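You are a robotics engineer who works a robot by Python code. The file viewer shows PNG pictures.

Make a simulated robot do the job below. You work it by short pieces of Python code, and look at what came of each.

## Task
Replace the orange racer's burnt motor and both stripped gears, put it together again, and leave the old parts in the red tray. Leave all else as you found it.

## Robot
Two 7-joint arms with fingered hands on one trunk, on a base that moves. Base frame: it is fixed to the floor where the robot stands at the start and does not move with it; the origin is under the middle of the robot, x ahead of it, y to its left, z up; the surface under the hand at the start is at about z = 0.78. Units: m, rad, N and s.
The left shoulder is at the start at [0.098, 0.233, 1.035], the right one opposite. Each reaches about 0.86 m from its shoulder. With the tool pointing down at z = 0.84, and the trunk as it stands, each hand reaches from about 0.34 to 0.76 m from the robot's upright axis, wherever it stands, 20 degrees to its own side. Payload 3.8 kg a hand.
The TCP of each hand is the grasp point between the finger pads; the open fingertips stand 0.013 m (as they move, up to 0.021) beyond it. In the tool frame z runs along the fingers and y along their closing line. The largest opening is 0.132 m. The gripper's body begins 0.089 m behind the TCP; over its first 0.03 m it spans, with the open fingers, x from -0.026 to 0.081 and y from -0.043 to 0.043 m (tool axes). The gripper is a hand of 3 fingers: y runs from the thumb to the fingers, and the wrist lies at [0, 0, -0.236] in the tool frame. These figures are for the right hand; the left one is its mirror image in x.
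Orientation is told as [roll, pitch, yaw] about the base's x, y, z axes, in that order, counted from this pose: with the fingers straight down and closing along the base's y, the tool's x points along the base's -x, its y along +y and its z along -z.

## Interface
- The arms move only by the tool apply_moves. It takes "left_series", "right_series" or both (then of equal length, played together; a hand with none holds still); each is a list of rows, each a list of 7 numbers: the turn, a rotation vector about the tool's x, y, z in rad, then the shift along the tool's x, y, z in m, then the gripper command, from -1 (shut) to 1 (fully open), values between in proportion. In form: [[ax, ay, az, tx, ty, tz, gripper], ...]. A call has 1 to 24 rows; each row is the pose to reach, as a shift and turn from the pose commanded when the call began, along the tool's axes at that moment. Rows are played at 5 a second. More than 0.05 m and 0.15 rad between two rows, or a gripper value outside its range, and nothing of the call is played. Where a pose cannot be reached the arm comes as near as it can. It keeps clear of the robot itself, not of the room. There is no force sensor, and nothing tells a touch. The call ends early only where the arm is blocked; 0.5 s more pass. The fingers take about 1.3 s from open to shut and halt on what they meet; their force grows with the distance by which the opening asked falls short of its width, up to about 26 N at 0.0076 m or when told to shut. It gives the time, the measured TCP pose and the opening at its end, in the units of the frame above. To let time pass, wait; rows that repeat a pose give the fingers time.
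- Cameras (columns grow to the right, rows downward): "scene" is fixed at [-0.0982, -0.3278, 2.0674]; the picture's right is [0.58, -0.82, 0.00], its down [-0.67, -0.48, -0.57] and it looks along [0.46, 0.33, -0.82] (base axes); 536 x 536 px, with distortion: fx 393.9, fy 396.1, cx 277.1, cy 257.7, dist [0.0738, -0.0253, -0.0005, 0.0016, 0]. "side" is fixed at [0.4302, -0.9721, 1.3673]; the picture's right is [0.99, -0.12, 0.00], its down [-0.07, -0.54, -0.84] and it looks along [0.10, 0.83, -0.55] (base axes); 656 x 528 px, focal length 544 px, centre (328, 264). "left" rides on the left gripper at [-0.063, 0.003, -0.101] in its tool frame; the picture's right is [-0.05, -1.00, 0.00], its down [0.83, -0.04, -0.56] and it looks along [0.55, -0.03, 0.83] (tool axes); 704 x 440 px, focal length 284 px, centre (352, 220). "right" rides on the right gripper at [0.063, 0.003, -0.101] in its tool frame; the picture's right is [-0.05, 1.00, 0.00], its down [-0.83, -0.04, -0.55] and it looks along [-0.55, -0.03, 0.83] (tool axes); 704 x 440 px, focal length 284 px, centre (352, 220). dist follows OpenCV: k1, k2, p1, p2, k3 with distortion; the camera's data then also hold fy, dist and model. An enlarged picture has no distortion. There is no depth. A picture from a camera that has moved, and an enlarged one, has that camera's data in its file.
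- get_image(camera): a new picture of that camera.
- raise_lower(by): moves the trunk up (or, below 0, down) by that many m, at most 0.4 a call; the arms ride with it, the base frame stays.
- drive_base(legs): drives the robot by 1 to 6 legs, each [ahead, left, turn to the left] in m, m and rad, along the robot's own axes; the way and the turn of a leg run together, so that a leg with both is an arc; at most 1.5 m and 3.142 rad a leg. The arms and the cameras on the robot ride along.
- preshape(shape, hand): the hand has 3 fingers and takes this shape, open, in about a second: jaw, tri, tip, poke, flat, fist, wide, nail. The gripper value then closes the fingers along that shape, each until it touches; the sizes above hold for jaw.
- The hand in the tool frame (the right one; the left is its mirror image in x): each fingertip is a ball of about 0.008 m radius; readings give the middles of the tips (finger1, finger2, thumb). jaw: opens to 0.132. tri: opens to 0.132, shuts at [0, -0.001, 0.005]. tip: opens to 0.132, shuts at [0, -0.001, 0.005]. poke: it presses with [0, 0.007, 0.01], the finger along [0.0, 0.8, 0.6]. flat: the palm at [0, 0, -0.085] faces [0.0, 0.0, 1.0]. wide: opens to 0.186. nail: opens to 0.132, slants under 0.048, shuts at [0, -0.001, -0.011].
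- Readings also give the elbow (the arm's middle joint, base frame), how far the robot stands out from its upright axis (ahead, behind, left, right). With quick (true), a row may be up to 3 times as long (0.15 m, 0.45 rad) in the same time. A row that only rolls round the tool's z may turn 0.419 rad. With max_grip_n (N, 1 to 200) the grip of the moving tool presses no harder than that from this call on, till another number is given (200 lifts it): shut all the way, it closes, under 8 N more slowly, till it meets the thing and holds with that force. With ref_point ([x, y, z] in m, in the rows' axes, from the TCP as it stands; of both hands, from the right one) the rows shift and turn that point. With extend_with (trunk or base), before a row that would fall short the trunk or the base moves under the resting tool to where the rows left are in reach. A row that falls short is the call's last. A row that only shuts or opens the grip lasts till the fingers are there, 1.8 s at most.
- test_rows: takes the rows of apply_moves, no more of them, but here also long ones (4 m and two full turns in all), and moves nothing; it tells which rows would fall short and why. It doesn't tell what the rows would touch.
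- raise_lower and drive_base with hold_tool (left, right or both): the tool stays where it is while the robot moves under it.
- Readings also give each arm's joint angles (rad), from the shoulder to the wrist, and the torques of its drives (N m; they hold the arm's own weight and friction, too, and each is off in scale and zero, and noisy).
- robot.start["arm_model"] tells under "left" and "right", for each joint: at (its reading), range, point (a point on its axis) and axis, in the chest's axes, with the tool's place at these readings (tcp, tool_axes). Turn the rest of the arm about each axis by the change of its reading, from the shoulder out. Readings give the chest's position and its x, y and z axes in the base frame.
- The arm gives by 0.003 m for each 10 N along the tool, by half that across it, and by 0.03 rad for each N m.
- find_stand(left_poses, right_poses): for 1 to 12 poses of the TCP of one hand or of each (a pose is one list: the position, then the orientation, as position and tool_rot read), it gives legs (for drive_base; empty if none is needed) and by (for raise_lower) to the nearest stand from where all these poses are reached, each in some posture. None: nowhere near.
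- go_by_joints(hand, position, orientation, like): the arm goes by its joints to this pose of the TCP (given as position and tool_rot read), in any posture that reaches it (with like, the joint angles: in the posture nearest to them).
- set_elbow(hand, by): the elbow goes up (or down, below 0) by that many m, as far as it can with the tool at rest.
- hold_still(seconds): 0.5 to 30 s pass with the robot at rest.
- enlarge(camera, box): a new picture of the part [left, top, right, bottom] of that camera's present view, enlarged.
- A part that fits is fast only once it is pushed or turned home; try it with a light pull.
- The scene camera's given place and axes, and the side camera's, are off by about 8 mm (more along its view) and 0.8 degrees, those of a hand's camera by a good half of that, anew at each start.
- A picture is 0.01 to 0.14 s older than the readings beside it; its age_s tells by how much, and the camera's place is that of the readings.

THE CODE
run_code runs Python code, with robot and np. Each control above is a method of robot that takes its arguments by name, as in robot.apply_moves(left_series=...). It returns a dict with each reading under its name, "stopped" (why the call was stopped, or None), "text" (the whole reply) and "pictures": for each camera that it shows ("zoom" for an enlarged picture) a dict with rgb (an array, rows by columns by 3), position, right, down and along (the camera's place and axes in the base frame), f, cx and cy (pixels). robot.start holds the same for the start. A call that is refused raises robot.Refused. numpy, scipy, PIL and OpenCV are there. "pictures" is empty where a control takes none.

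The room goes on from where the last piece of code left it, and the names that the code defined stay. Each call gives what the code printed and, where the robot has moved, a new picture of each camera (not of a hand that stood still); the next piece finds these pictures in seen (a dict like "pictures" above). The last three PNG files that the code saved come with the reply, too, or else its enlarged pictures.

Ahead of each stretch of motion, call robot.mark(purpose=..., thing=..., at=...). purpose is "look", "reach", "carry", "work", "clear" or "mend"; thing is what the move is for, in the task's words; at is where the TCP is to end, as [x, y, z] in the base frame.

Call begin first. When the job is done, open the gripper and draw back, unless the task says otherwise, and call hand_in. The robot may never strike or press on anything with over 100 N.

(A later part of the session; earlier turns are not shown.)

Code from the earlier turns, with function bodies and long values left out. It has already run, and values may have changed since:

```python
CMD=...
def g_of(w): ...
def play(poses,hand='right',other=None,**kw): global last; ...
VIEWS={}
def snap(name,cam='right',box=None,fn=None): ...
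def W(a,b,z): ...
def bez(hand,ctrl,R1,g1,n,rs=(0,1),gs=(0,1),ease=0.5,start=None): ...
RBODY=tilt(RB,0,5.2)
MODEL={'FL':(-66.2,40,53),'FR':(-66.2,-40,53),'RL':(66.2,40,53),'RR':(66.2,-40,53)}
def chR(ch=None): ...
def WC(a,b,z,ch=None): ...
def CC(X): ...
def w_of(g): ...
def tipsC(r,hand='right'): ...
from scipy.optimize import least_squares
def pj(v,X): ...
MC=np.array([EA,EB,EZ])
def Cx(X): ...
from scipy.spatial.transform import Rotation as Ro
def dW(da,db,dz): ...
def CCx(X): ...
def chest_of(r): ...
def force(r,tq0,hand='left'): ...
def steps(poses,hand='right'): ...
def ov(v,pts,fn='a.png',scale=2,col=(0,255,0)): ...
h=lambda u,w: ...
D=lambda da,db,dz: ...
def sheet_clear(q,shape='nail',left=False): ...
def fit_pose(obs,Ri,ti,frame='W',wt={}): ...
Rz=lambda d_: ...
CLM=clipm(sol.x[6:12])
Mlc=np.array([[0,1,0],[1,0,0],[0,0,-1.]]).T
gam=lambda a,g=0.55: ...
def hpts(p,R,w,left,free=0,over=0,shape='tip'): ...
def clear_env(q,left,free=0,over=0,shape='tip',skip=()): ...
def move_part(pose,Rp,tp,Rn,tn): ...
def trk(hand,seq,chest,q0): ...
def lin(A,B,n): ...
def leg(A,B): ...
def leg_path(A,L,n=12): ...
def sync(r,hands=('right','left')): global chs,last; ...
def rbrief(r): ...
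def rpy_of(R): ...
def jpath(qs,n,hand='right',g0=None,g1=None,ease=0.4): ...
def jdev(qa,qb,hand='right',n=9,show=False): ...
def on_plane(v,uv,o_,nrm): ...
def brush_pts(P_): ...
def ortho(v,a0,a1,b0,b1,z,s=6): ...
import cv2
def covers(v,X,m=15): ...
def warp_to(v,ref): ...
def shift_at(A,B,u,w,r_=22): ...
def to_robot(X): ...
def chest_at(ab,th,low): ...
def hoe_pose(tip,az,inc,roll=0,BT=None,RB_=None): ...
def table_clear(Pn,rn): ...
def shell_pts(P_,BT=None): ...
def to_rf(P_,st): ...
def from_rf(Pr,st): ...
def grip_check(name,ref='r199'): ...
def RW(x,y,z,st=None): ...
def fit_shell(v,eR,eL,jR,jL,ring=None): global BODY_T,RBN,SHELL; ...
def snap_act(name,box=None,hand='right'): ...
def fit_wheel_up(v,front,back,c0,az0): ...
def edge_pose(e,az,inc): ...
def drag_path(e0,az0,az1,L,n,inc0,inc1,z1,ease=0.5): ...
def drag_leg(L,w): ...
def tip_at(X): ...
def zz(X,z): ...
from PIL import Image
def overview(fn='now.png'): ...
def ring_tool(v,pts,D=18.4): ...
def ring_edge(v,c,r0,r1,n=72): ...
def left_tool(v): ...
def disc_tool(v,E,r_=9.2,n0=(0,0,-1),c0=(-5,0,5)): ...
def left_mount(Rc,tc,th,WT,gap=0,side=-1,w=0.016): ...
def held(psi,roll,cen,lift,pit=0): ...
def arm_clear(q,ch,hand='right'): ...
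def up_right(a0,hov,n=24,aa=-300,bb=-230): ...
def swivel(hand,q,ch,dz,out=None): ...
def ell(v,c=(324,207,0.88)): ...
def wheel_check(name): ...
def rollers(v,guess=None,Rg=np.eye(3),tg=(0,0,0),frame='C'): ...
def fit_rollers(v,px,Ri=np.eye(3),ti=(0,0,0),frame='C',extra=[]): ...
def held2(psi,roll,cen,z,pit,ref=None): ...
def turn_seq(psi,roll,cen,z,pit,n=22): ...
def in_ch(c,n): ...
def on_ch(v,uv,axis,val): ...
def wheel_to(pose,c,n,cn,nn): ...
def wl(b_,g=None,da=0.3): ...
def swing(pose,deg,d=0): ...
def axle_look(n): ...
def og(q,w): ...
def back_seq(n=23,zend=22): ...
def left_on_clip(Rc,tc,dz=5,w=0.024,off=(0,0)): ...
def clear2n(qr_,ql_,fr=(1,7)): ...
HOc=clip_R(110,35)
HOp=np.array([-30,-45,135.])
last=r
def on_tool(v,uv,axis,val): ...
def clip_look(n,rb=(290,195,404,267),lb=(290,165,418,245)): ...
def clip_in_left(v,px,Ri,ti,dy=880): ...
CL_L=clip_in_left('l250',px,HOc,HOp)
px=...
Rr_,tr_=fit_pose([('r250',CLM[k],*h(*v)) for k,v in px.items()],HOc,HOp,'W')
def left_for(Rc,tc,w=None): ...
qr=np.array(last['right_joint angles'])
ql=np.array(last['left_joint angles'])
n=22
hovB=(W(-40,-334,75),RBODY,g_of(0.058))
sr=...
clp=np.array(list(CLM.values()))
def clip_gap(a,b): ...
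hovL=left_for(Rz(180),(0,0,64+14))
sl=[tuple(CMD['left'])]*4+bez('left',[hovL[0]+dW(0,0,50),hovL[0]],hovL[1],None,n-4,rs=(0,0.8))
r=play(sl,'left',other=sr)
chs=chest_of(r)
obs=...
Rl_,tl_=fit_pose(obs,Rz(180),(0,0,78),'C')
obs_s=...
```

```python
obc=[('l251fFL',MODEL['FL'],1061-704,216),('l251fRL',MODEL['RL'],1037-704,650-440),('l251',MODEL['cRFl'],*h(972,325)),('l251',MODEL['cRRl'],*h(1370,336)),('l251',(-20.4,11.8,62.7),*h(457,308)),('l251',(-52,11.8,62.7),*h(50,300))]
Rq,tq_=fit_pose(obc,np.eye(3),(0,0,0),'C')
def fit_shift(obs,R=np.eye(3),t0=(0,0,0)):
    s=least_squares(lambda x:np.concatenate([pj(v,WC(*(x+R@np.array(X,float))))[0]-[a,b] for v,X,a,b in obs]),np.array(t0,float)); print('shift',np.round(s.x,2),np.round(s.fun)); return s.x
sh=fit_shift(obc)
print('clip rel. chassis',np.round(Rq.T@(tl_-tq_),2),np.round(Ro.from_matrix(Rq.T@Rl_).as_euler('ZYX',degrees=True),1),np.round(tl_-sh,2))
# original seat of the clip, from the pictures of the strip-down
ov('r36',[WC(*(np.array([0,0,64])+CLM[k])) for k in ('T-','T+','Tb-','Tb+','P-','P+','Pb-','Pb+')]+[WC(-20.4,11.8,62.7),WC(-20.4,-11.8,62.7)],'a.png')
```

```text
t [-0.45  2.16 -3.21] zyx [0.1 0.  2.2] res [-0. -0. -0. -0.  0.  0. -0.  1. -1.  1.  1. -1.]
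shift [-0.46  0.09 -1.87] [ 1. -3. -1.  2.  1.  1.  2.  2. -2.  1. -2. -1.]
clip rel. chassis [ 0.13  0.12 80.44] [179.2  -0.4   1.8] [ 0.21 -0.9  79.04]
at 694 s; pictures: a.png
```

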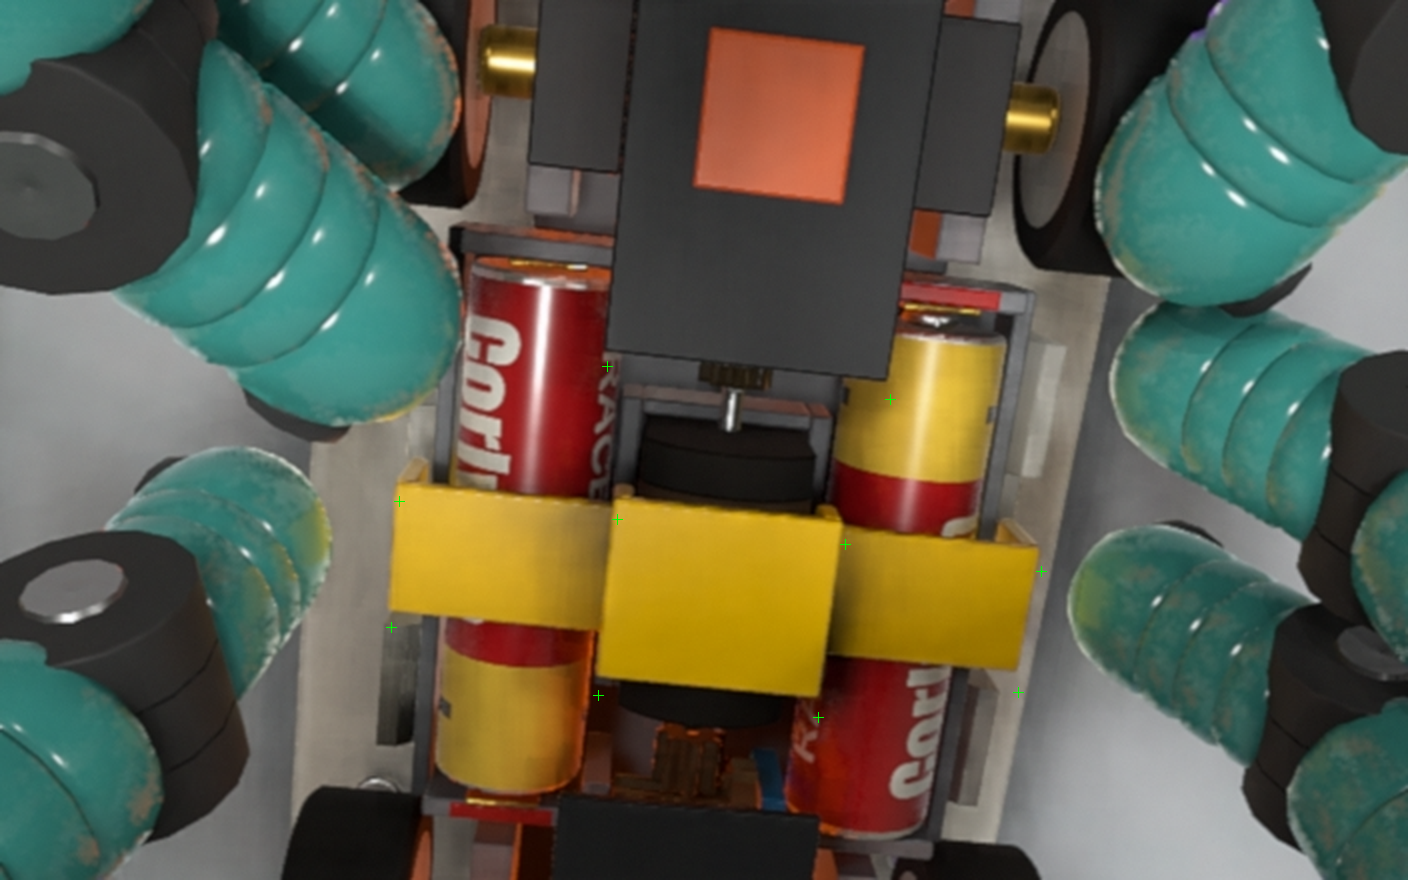

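```python
def joint_fit(part_obs,ch_obs,Ri,ti,cam='left',sr_=0.01,sp_=0.002,ws=1.0):
    """part pose in the chassis frame, with the hand camera's pose refit on chassis landmarks"""
    def pr(v,X,x):
        if VIEWS[v]['cam']!=cam: return pj(v,X)[0]
        c0=np.array(VIEWS[v]['position']); return pj(v,c0+Ro.from_rotvec(x[6:9]).as_matrix()@(X-c0)+x[9:12])[0]
    def f(x):
        R=Ro.from_rotvec(x[:3]).as_matrix()@Ri
        return np.concatenate([(pr(v,WC(*(x[3:6]+R@np.array(X,float))),x)-[a,b])*(1 if VIEWS[v]['cam']==cam else ws) for v,X,a,b in part_obs]+[pr(v,WC(*X),x)-[a,b] for v,X,a,b in ch_obs]+[x[6:9]/sr_,x[9:12]/sp_])
    s=least_squares(f,np.r_[0,0,0,ti,np.zeros(6)].astype(float),x_scale=[.02]*3+[1]*3+[.01]*3+[.001]*3); R=Ro.from_rotvec(s.x[:3]).as_matrix()@Ri
    print('t',np.round(s.x[3:6],2),'zyx',np.round(Ro.from_matrix(R).as_euler('ZYX',degrees=True),1),'res',np.round(s.fun[:-6]),'cam',np.round(s.x[6:]*1000,1)); return R,s.x[3:6]
Rj,tj=joint_fit(obs+obs_s,obc,Rz(180),(0,0,78))
```

```text
t [ 0.25 -1.44 77.91] zyx [179.3  -0.3  -0.3] res [ 0. -1. -1. -1.  1.  0. -0.  1.  1. -2.  0. -1.  1.  2. -1.  1.  1.  1. -1.  3.  1. -4. -2. -2. -1. -1.  1. -1. -1. -1.  1.  1.  3.  1. -2.  2. -2. -0.] cam [-3.8  0.2  2.7 -0.5  0.7 -1.9]
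at 694 s; pictures: none, as the robot has not moved
```

```python
PL0=tuple(CMD['left']); tqL=np.array(last['left_joint torques'])
sq=[move_part(PL0,Rj,tj,Rz(180),(0,0,z)) for z in (75.5,72.5,70.3,69)]
r=play(sq,'left'); print(force(r,tqL,'left'),r['left_fingertips'])
def seat_look(n):
    snap('l'+n,'left',[256,120,448,280]); snap('s'+n,'side',[285,232,375,302])
    gam(VIEWS['l'+n]['rgb'],0.7).resize((1408,880),Image.LANCZOS).save('a.png'); gam(VIEWS['s'+n]['rgb'],0.7).resize((1312,1056),Image.LANCZOS).save('b.png')
seat_look('252')
```

```text
t 695.1 left pos [ 0.529 -0.15   0.844] err mm [ 0.  -0.9 -0.5] rot err mrad [-1. -4.  0.] w 0.0092 stopped None
[-1.2 -1.3  1.8] [[-0.0126, 0.0138, -0.0119], [0.0116, 0.0118, -0.0106], [0.0008, -0.0134, -0.0115]]
at 695 s; pictures: scene, left, side, a.png, b.png
```

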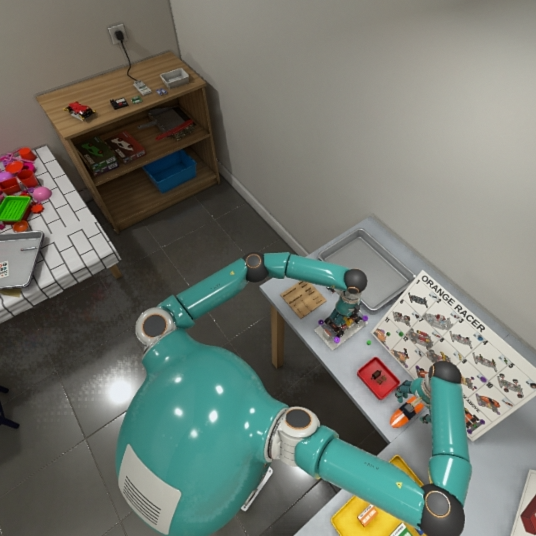

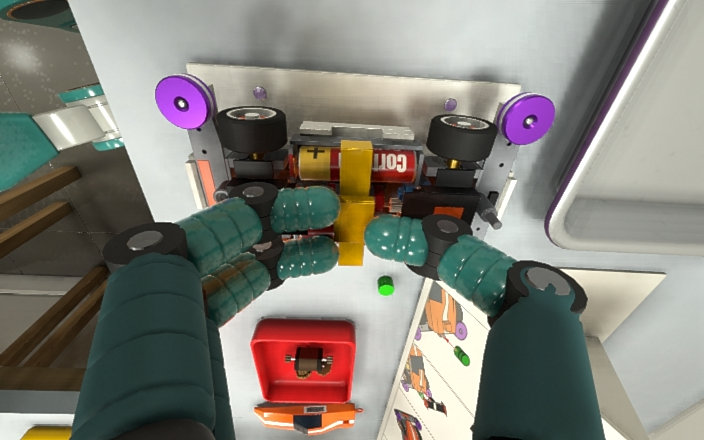

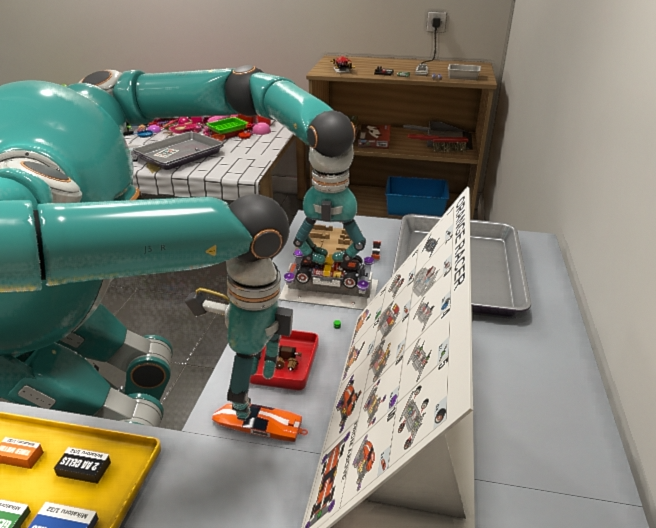

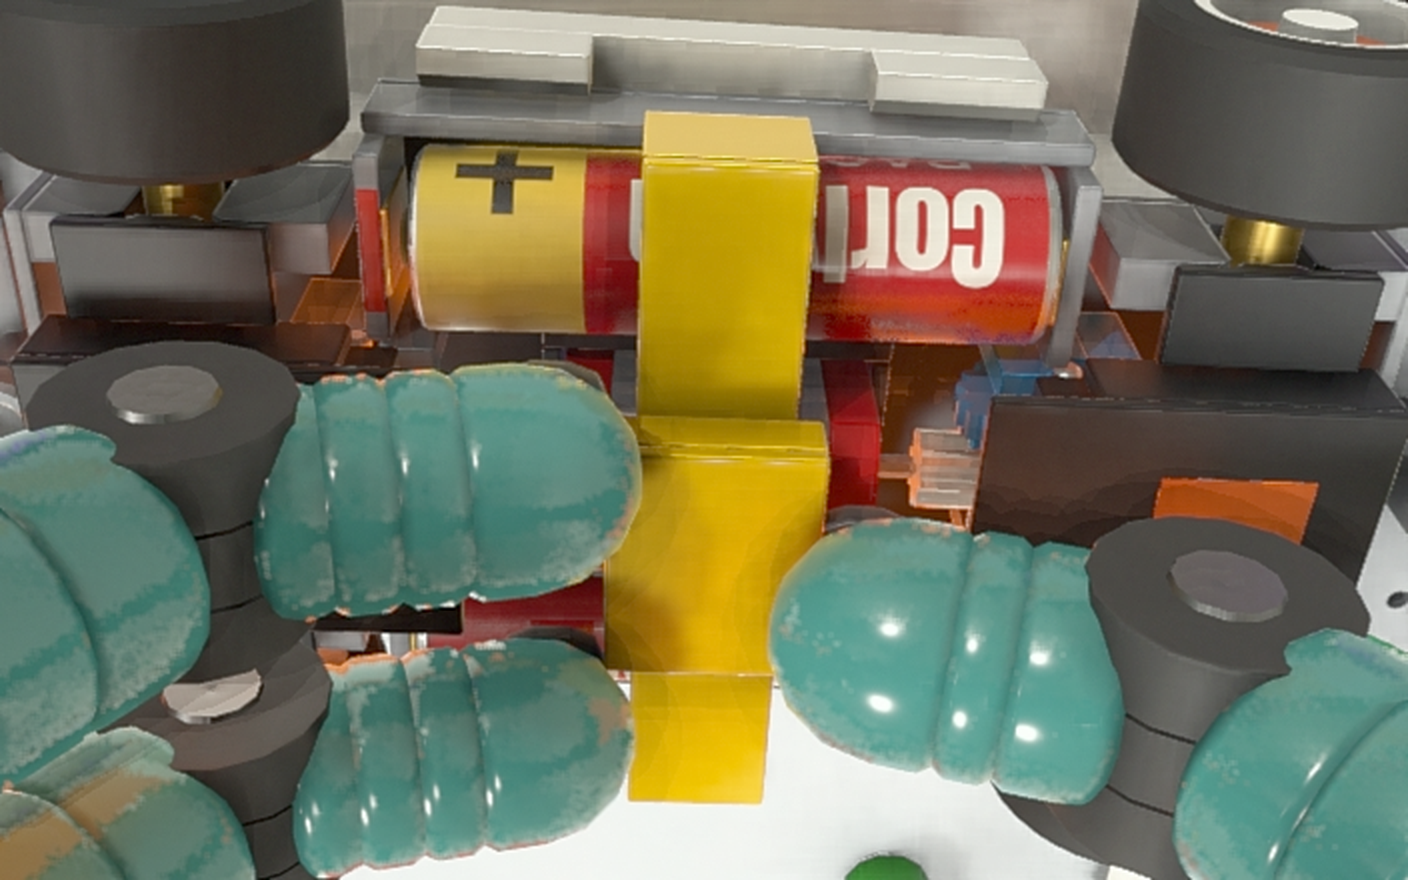

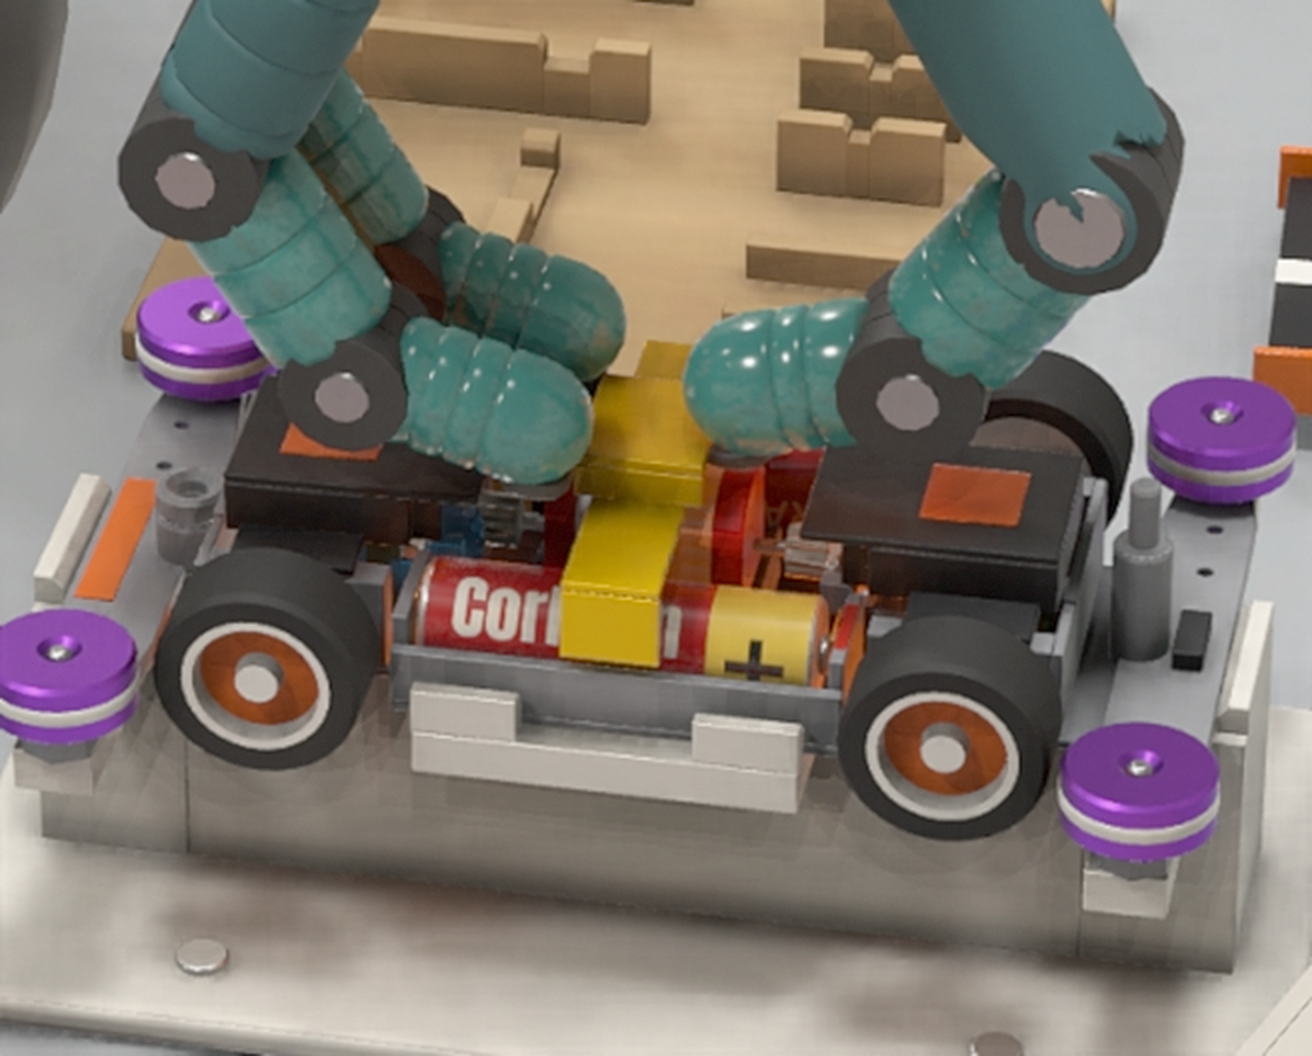

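```python
snap('l252f','left'); rollers('l252f')
def roller_c(v):
    g=VIEWS[v]['rgb'].astype(float); m=((g[...,1]>90)&(np.abs(g[...,0]-g[...,1])<35)&(np.abs(g[...,2]-g[...,1])<45)).astype(np.uint8)
    n_,lab,st_,cen=cv2.connectedComponentsWithStats(m); c=[(np.hypot(*(cen[i]-[352,220])),cen[i]) for i in range(1,n_) if 150<st_[i,4]<3000]; return min(c,key=lambda x:x[0])[1]
print(roller_c('l251fFL'),roller_c('l251fRL'),roller_c('l252fFL'),roller_c('l252fRL'))
dFL=np.array([1061-704,216])-roller_c('l251fFL'); dRL=np.array([1037-704,210])-roller_c('l251fRL')
ob2=[('l252',X,u,w) for v,X,u,w in obs]+[('s252',CLM[k],*h(*v)) for k,v in {'Lb+':(560,657),'L+':(658,666),'Pb+':(561,591),'P+':(660,598),'Pb-':(648,340)}.items()]
oc2=[('l252fFL',MODEL['FL'],*(roller_c('l252fFL')+dFL)),('l252fRL',MODEL['RL'],*(roller_c('l252fRL')+dRL)),('l252',MODEL['cRFl'],*h(992,398)),('l252',(-52,11.8,62.7),*h(11,360))]
Rj,tj=joint_fit(ob2,oc2,Rz(180),(0,0,69))
```

```text
[357.696 215.314] [328.431 208.366] [369.96 211.55] [330.368 202.545]
t [-0.02  0.01 68.59] zyx [-179.8   -0.3   -0.3] res [ 0. -1. -1. -1.  1. -0. -0.  1.  1. -1.  0. -1.  1.  2. -1.  1.  1.  1. -1.  2.  1. -3. -1. -2.  0. -1.  0. -0. -0. -1.  2.  3. -2.  0.] cam [-11.4  -2.2   4.5  -0.6   1.6  -2.5]
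at 695 s; pictures: a.png
```

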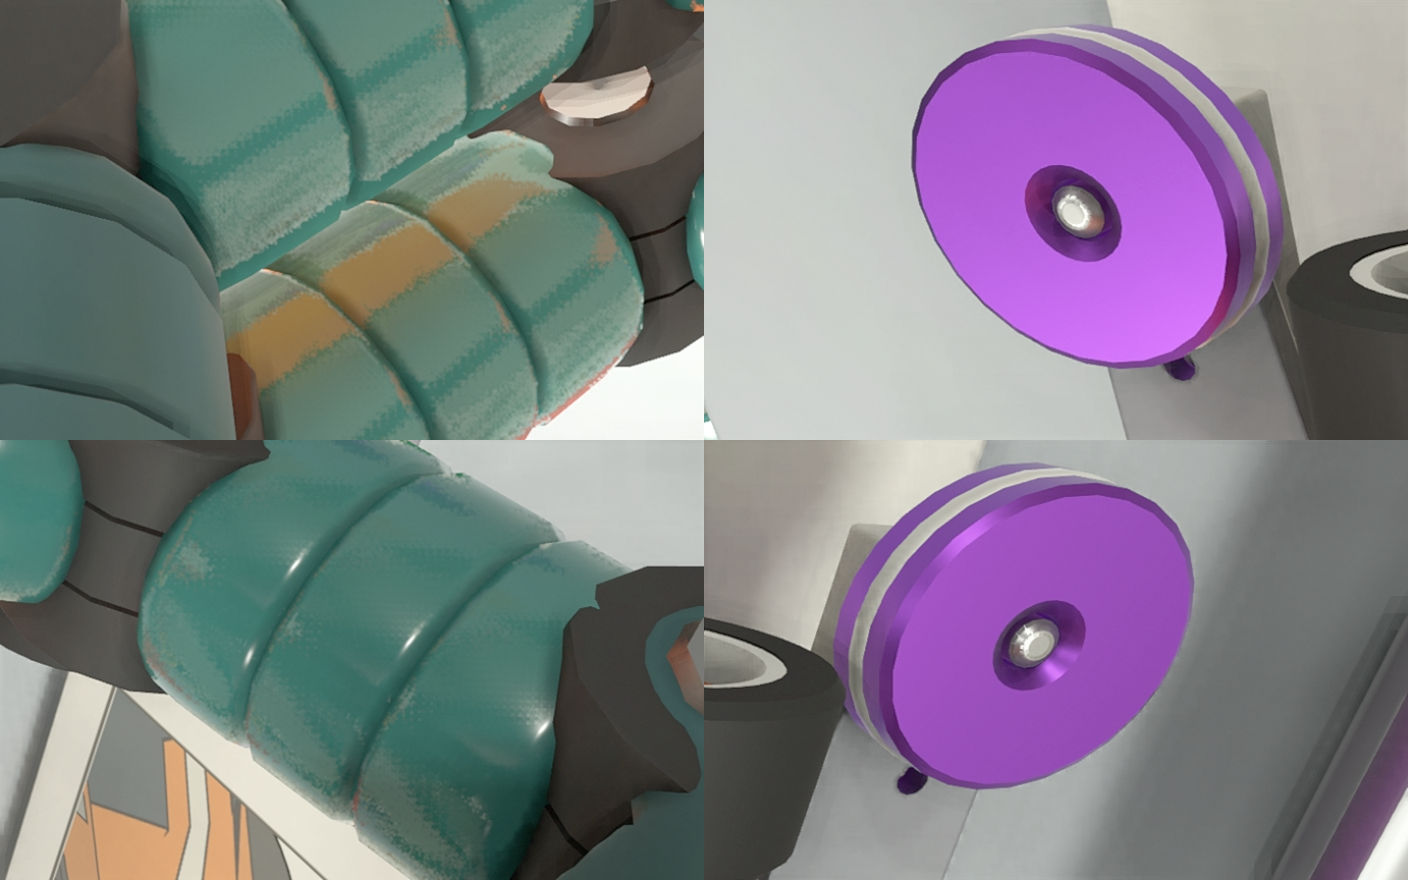

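```python
PL0=tuple(CMD['left']); tqL=np.array(last['left_joint torques'])
robot.mark(purpose='work',thing='yellow clip pressed home',at=[float(x) for x in move_part(PL0,Rj,tj,Rz(180),(0,0,63))[0]])
sq=[move_part(PL0,Rj,tj,Rz(180),(0,0,z)) for z in (67,65.5,64,62.7)]
r=play(sq,'left'); print(force(r,tqL,'left'),r['left_fingertips'])
seat_look('253')
```

```text
t 696.2 left pos [ 0.529 -0.151  0.839] err mm [ 0.2 -1.7  0.8] rot err mrad [-1. -7. -2.] w 0.0092 stopped None
[ 1.  -1.2 -2.8] [[-0.0124, 0.012, -0.0115], [0.0116, 0.0118, -0.0106], [0.0008, -0.0134, -0.0115]]
at 696 s; pictures: scene, left, side, a.png, b.png
```

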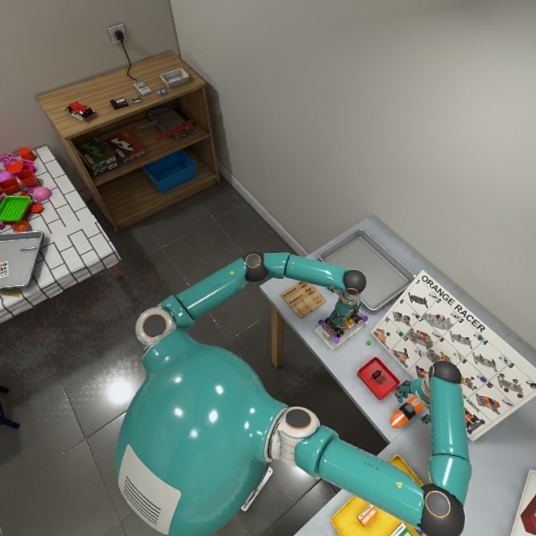

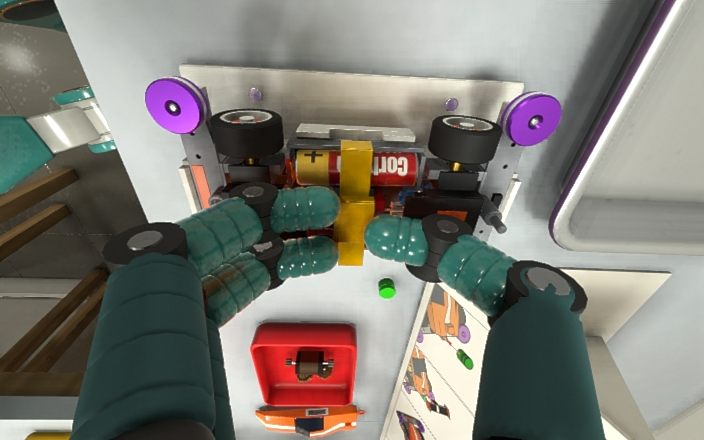

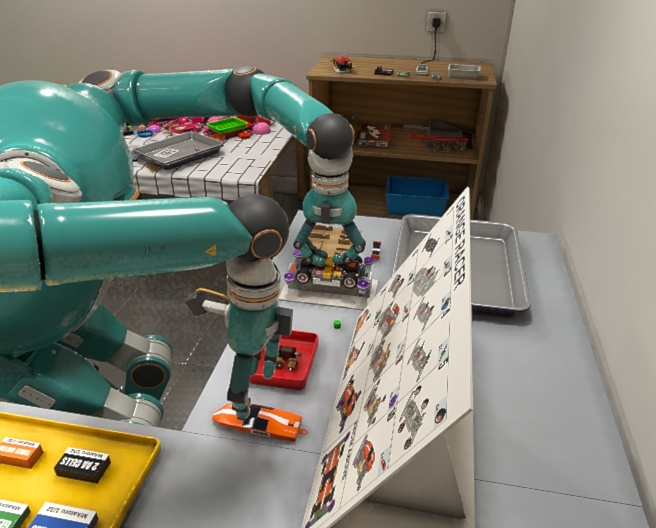

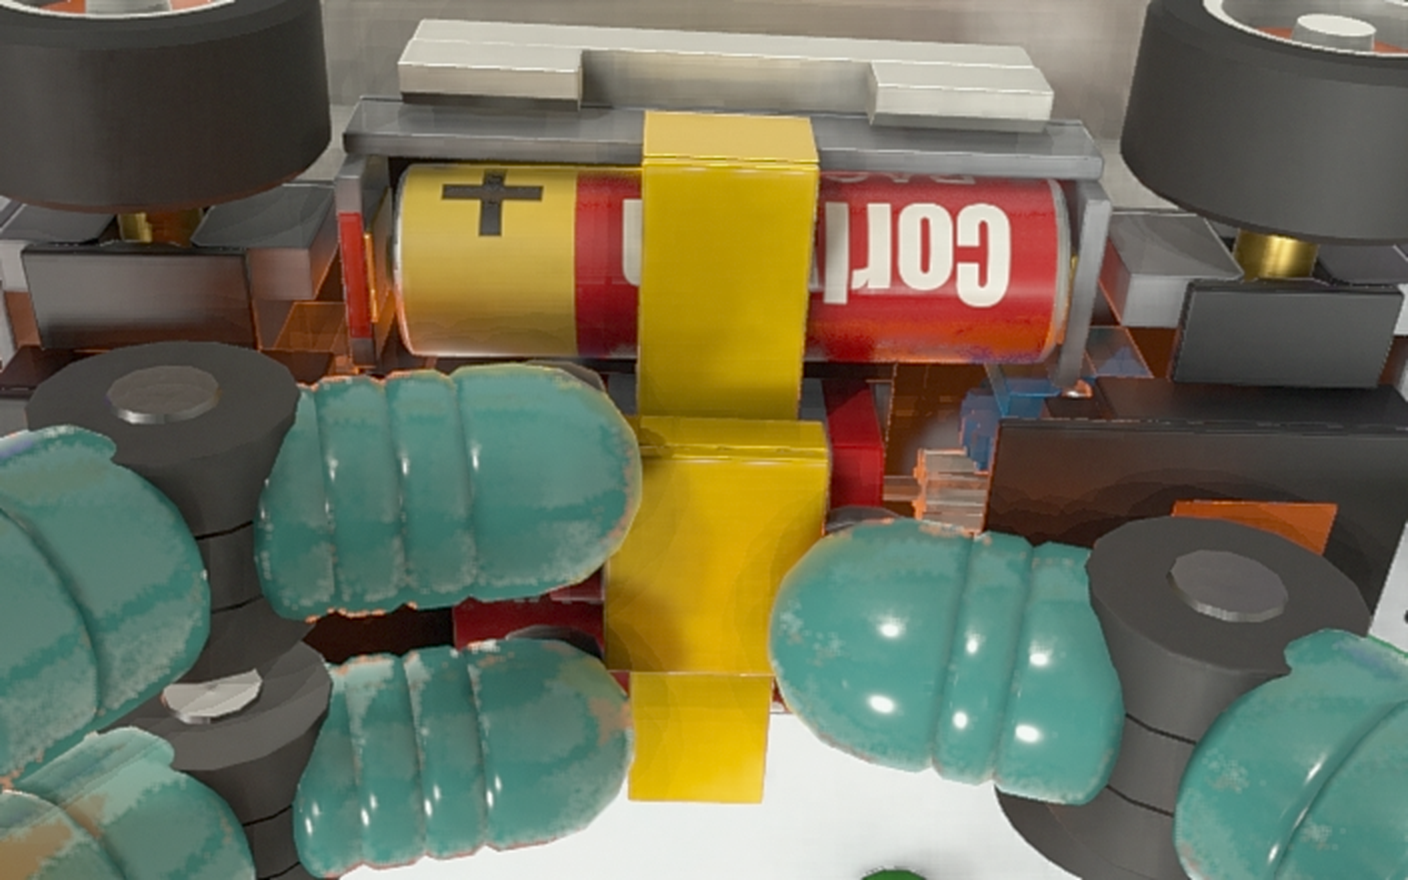

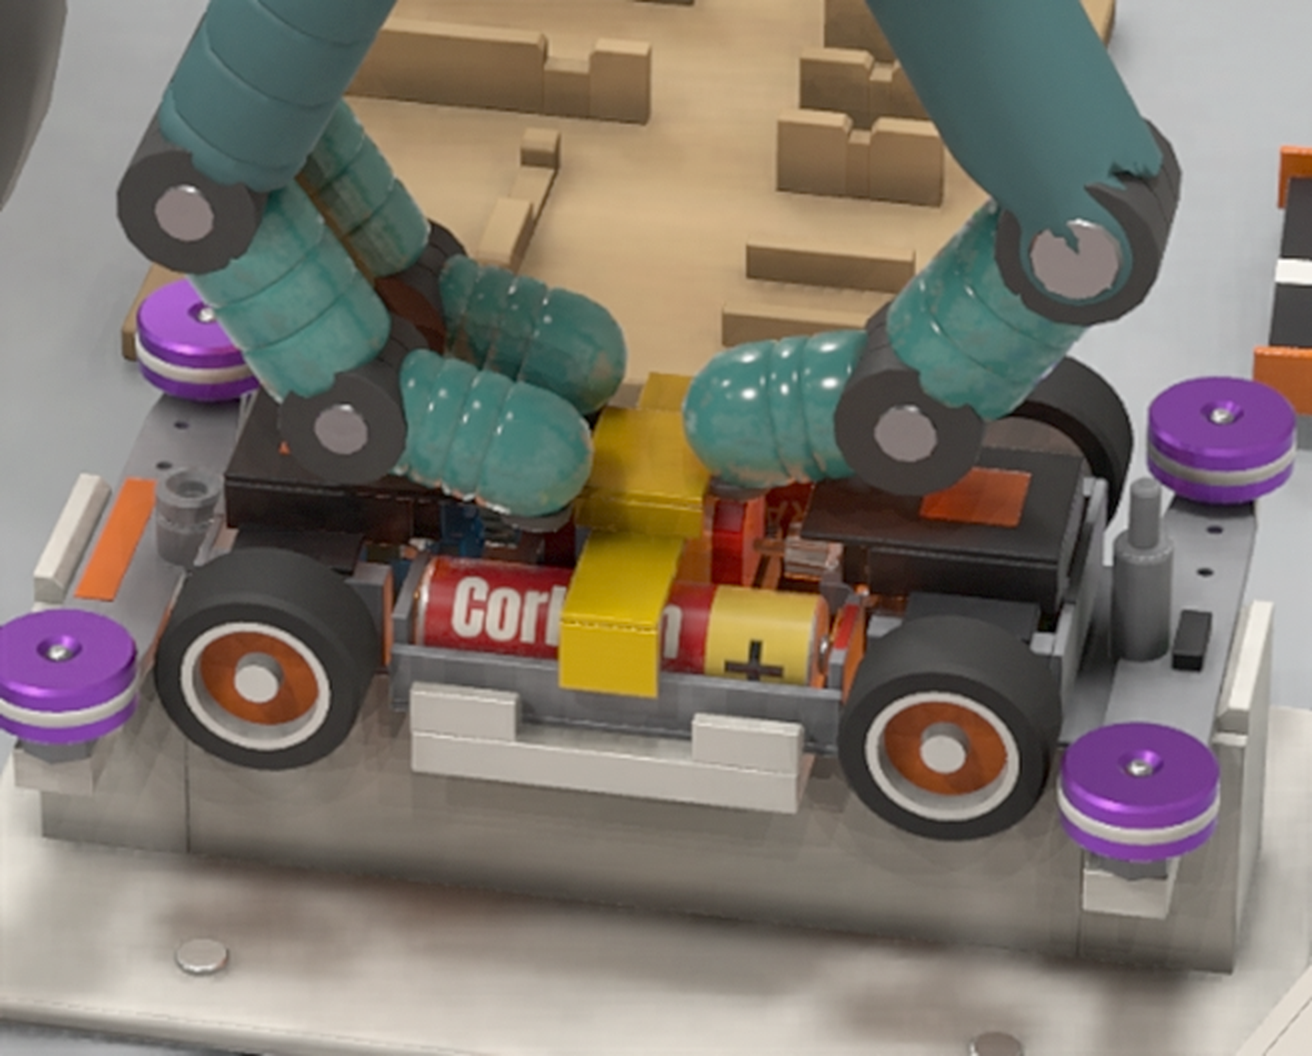

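```python
print([k for k in VIEWS if k[0]=='s'][:40])
px={'T-':(613,499),'T+':(841,519),'Tb-':(597,677),'Tb+':(818,696),'P-':(397,484),'P+':(1038,547),'Pb-':(390,610),'Pb+':(1018,668)}
o36=[('r36',CLM[k],*h(*v)) for k,v in px.items()]
c36=[('r36',(-20.4,11.8,62.7),*h(886,379)),('r36',(-20.4,-11.8,62.7),*h(607,351)),('r36',MODEL['cRFr'],*h(557,796)),('r36',MODEL['cRFl'],*h(818,817))]
joint_fit(o36,c36,np.eye(3),(0,0,64),cam='right',sr_=0.004,sp_=0.002)
ob3=[('s253',CLM[k],*h(*v)) for k,v in {'Lb+':(559,688),'L+':(657,697),'Pb+':(560,620),'P+':(659,627),'Pb-':(648,372)}.items()]
fit_shift(ob3,Rz(180),(0,0,64)); 
for z in (63,63.5,64): print(z,[np.round(pj(v,WC(*(np.array([0,0,z])+Rz(180)@X)))[0]-[u,w],1) for v,X,u,w in ob3])
```

```text
['side0', 'scene0', 's2a', 's2t', 's3t', 's4t', 's5t', 's5a', 's6a', 's7a', 's7b', 's9a', 's10a', 's11a', 's12a', 's12b', 's15', 's17', 's18', 's19', 's21', 's22', 's22z', 's23z', 's24z', 's25z', 's26z', 's27z', 's29', 's30', 's31', 's32', 's32b', 's34', 's35', 's36', 's37', 's37b', 's38', 's39']
t [-0.48 -0.09 65.07] zyx [ 0.7 -0.5  0.2] res [ 0. -0.  0.  1. -0. -1. -0. -0. -0.  0.  1. -0.  0.  0. -0.  0. -0.  1. -1. -1.  2. -0. -1.  1.] cam [-0.8  1.5  0.9 -1.1  0.1 -1.7]
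shift [-0.95  4.42 60.97] [ 1.  1. -1.  2.  1. -2. -2. -1.  0.  0.]
63 [array([1.7, 4.7]), array([-0.3,  5.3]), array([1.1, 1.1]), array([-1.1,  2.6]), array([0.8, 2.6])]
63.5 [array([1.7, 3. ]), array([-0.3,  3.6]), array([ 1.1, -0.6]), array([-1.1,  0.9]), array([0.8, 1. ])]
64 [array([1.7, 1.3]), array([-0.3,  1.9]), array([ 1.1, -2.3]), array([-1.1, -0.8]), array([ 0.8, -0.7])]
at 696 s; pictures: none, as the robot has not moved
```

```python
def rewarp(src,dst):
    a,b=VIEWS[src],VIEWS[dst]; K=lambda p:np.array([[p['f'],0,p['cx']],[0,p['f'],p['cy']],[0,0,1.]]); Rm=lambda p:np.c_[p['right'],p['down'],p['along']]
    Hm=K(b)@Rm(b).T@Rm(a)@np.linalg.inv(K(a)); return cv2.warpPerspective(a['rgb'],Hm,b['rgb'].shape[1::-1],flags=cv2.INTER_CUBIC)
S=Image.new('RGB',(1312,1056))
for i,k in enumerate(['s34','s35','s36','s253']): S.paste(gam(rewarp(k,'s253'),0.7),(656*(i%2),528*(i//2)))
S.save('a.png')
```

```text
at 696 s; pictures: a.png
```

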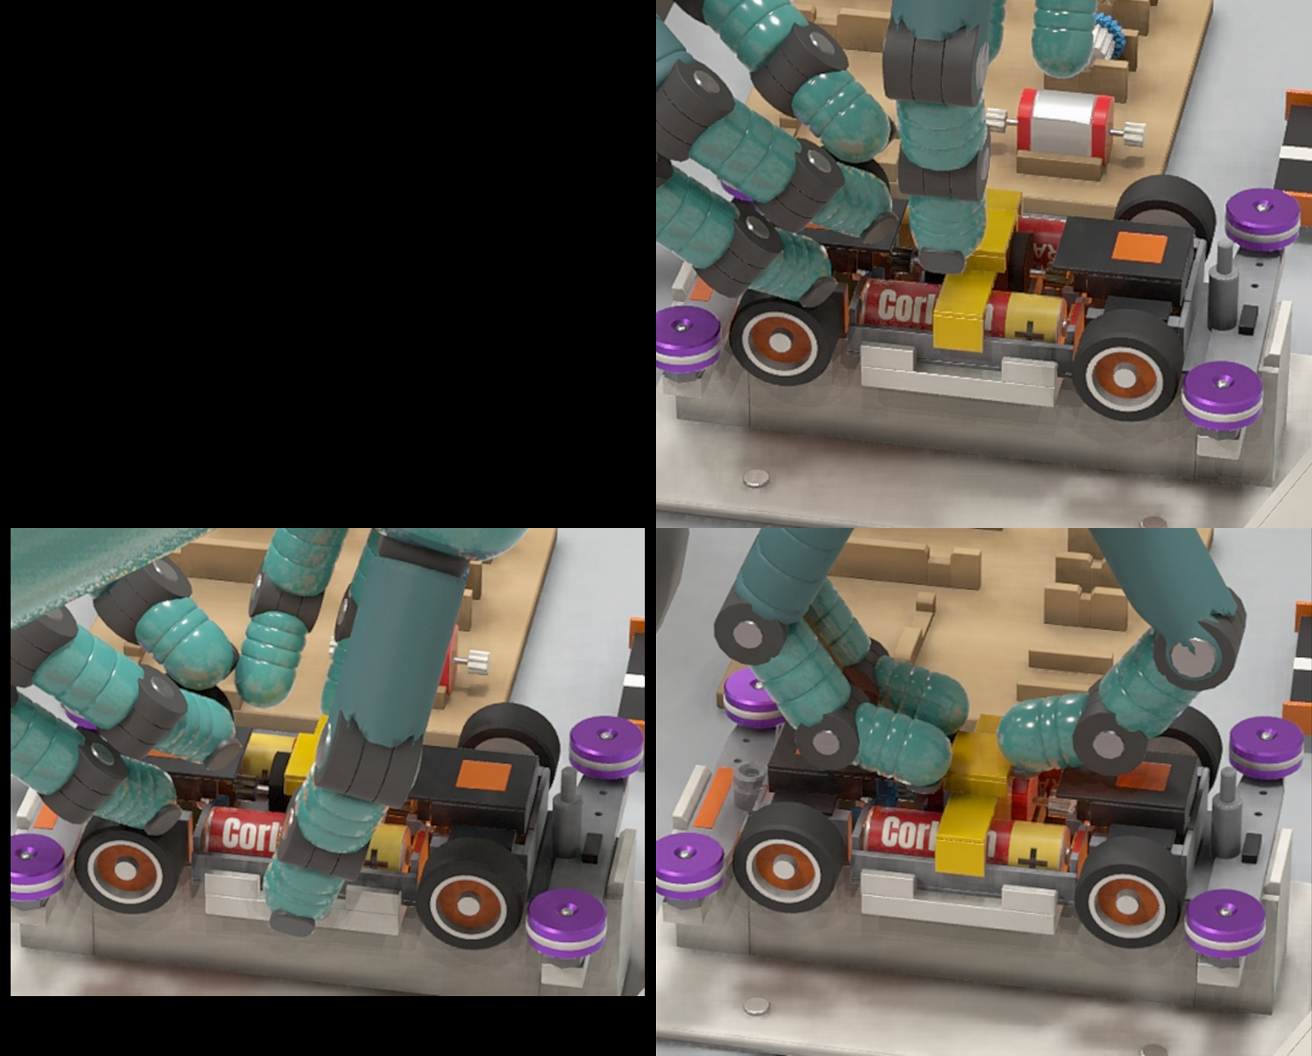

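```python
def lp(z,w): q=move_part(PL0,Rj,tj,Rz(180),(0,0,z)); return (q[0],q[1],g_of(w))
def lp2(z,w,da=1.2,db=0): q=lp(z,w); return (q[0]+D(da,db,0),q[1],q[2])
print(CC(lp(64,0)[0]),[np.round(CCx(lp2(64,0)[0]+lp(64,0)[1]@np.array(t_)/1000),1) for t_ in ((12.2,8,-11),(-12.2,8,-11),(0,-9,-11))])
r=play([lp(64.2,0.004),lp(64.2,0.017),lp(68,0.017),lp2(72,0.014,0.6),lp2(72,0.0)],'left'); print(r['left_fingertips'],tipsC(r,'left')); tqL=np.array(r['left_joint torques'])
seat_look('254')
```

```text
[-1.7  0.4 59.5] [array([ -8.5, -11.6,  70.7]), array([-8.4, 12.8, 70.4]), array([ 8.5,  0.6, 70.4])]
t 698.9 left pos [ 0.53  -0.151  0.847] err mm [-0.7 -1.4 -0.3] rot err mrad [-1. -7. -2.] w 0.0 stopped None
[[-0.0117, 0.0038, -0.0112], [0.0122, 0.0037, -0.0111], [0.0002, -0.0064, -0.0122]] [array([-4.5, 10.8, 78.3]), array([ -4.5, -13.1,  78.4]), array([ 5.6, -1.2, 79.4])]
at 699 s; pictures: scene, left, side, a.png, b.png
```

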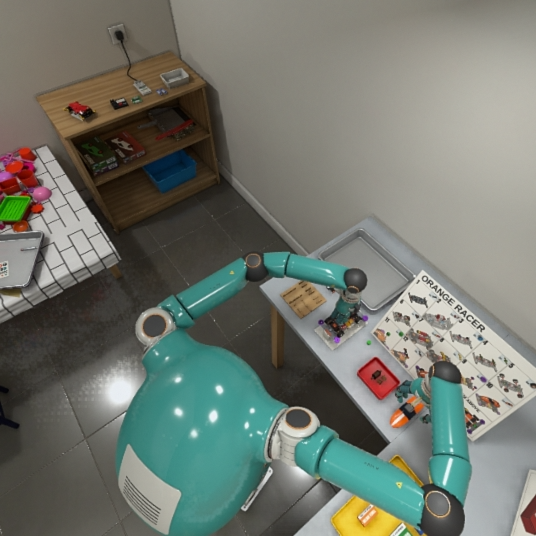

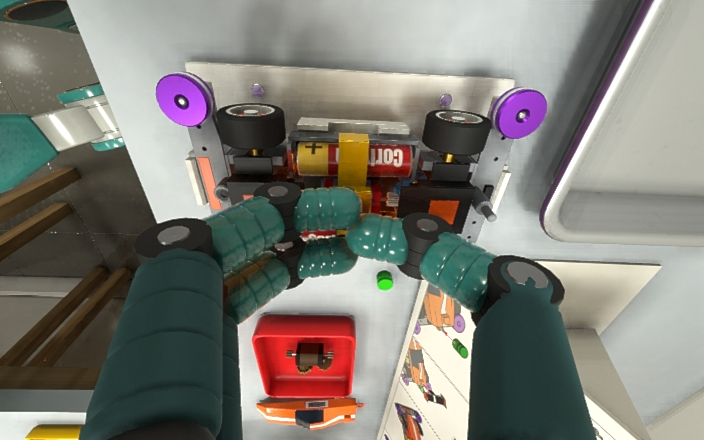

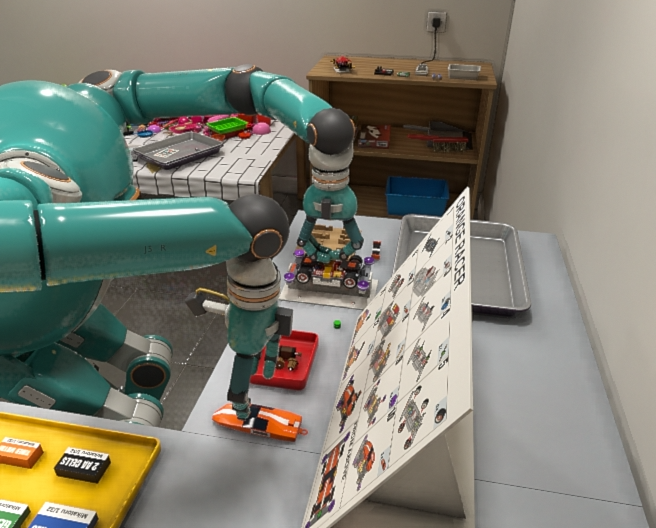

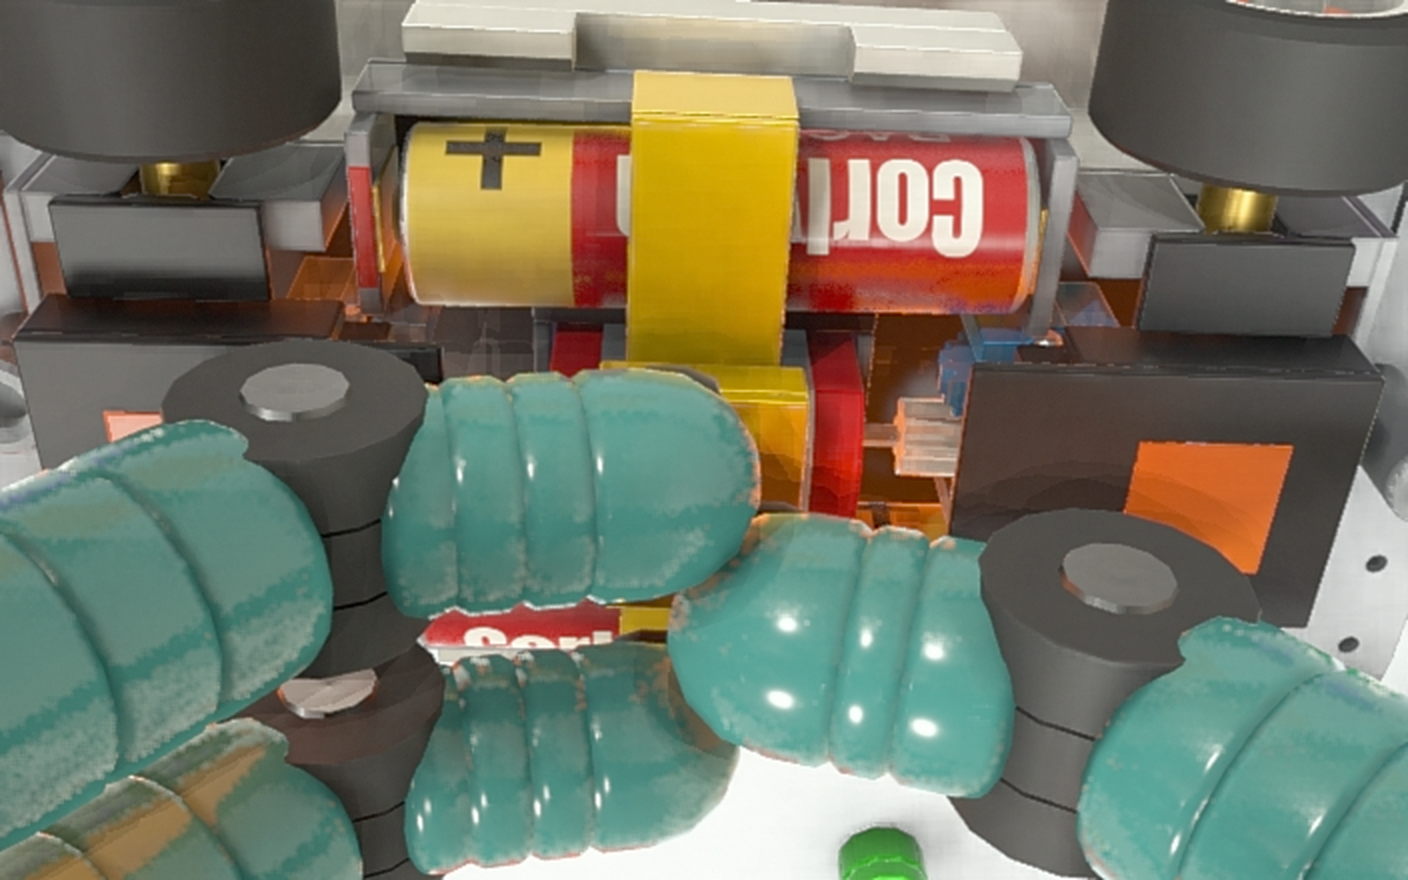

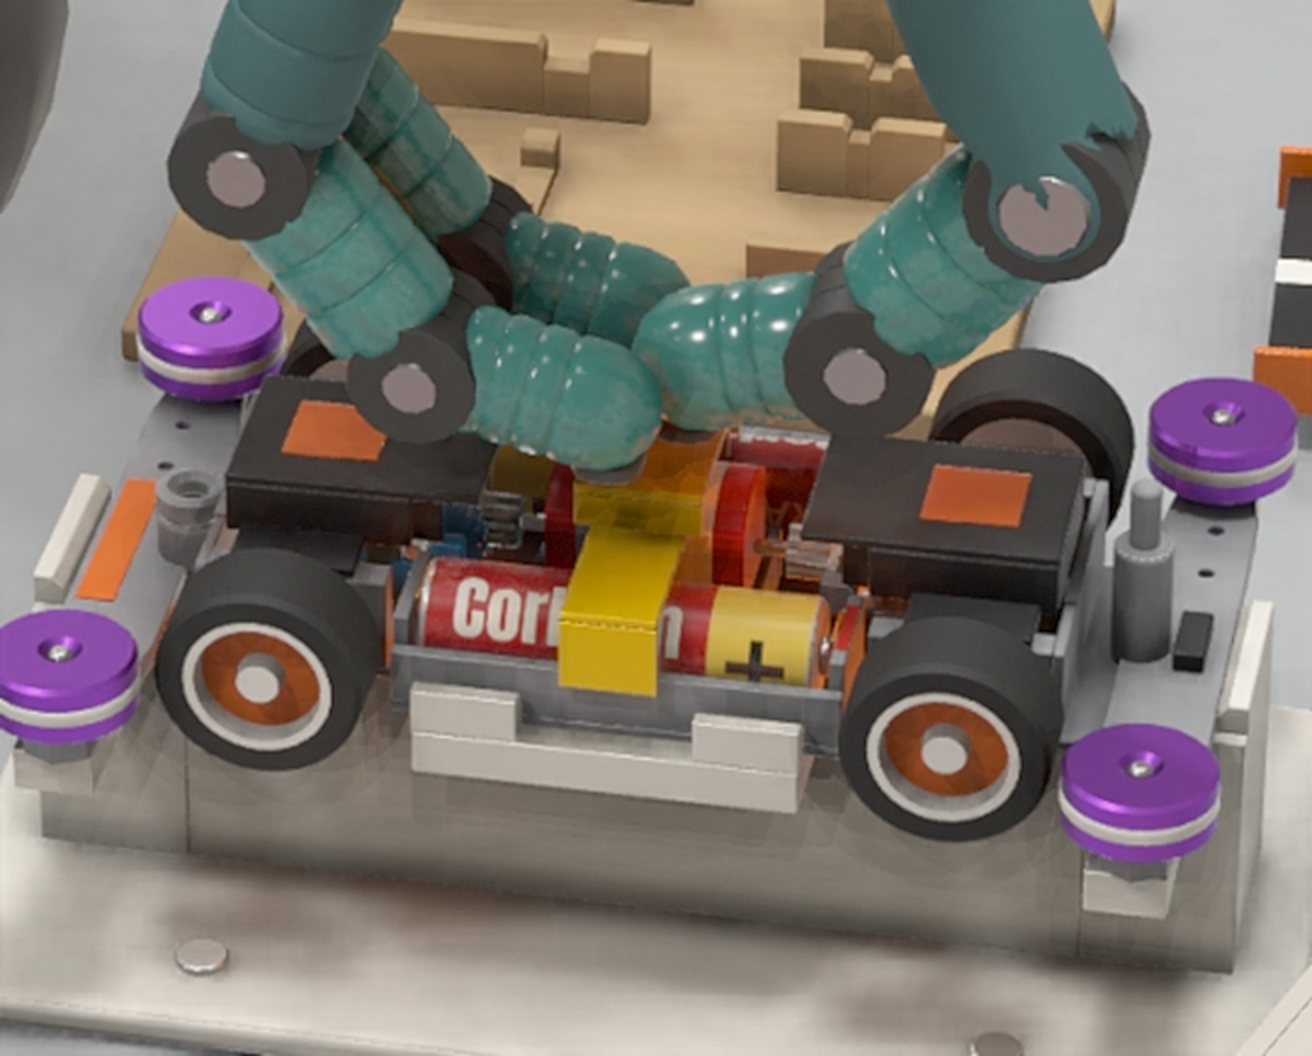

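```python
r=play([lp2(z,0.0,1.0,0.3) for z in (69,66.5,64.5,62.8,61.2)],'left'); print(r['left_fingertips'],tipsC(r,'left'),force(r,tqL,'left'))
seat_look('255')
```

```text
t 700.2 left pos [ 0.531 -0.151  0.84 ] err mm [ 0.7 -2.2  3.4] rot err mrad [-2. -9. -2.] w 0.0 stopped None
[[-0.0114, 0.0017, -0.012], [0.0121, 0.0031, -0.0117], [-0.0001, -0.0046, -0.0134]] [array([-1. , 10.4, 72. ]), array([ -2.5, -13.1,  71.9]), array([ 5.2, -0.9, 73.5])] [ 0.4 -2.1 -5.3]
at 700 s; pictures: scene, left, side, a.png, b.png
```

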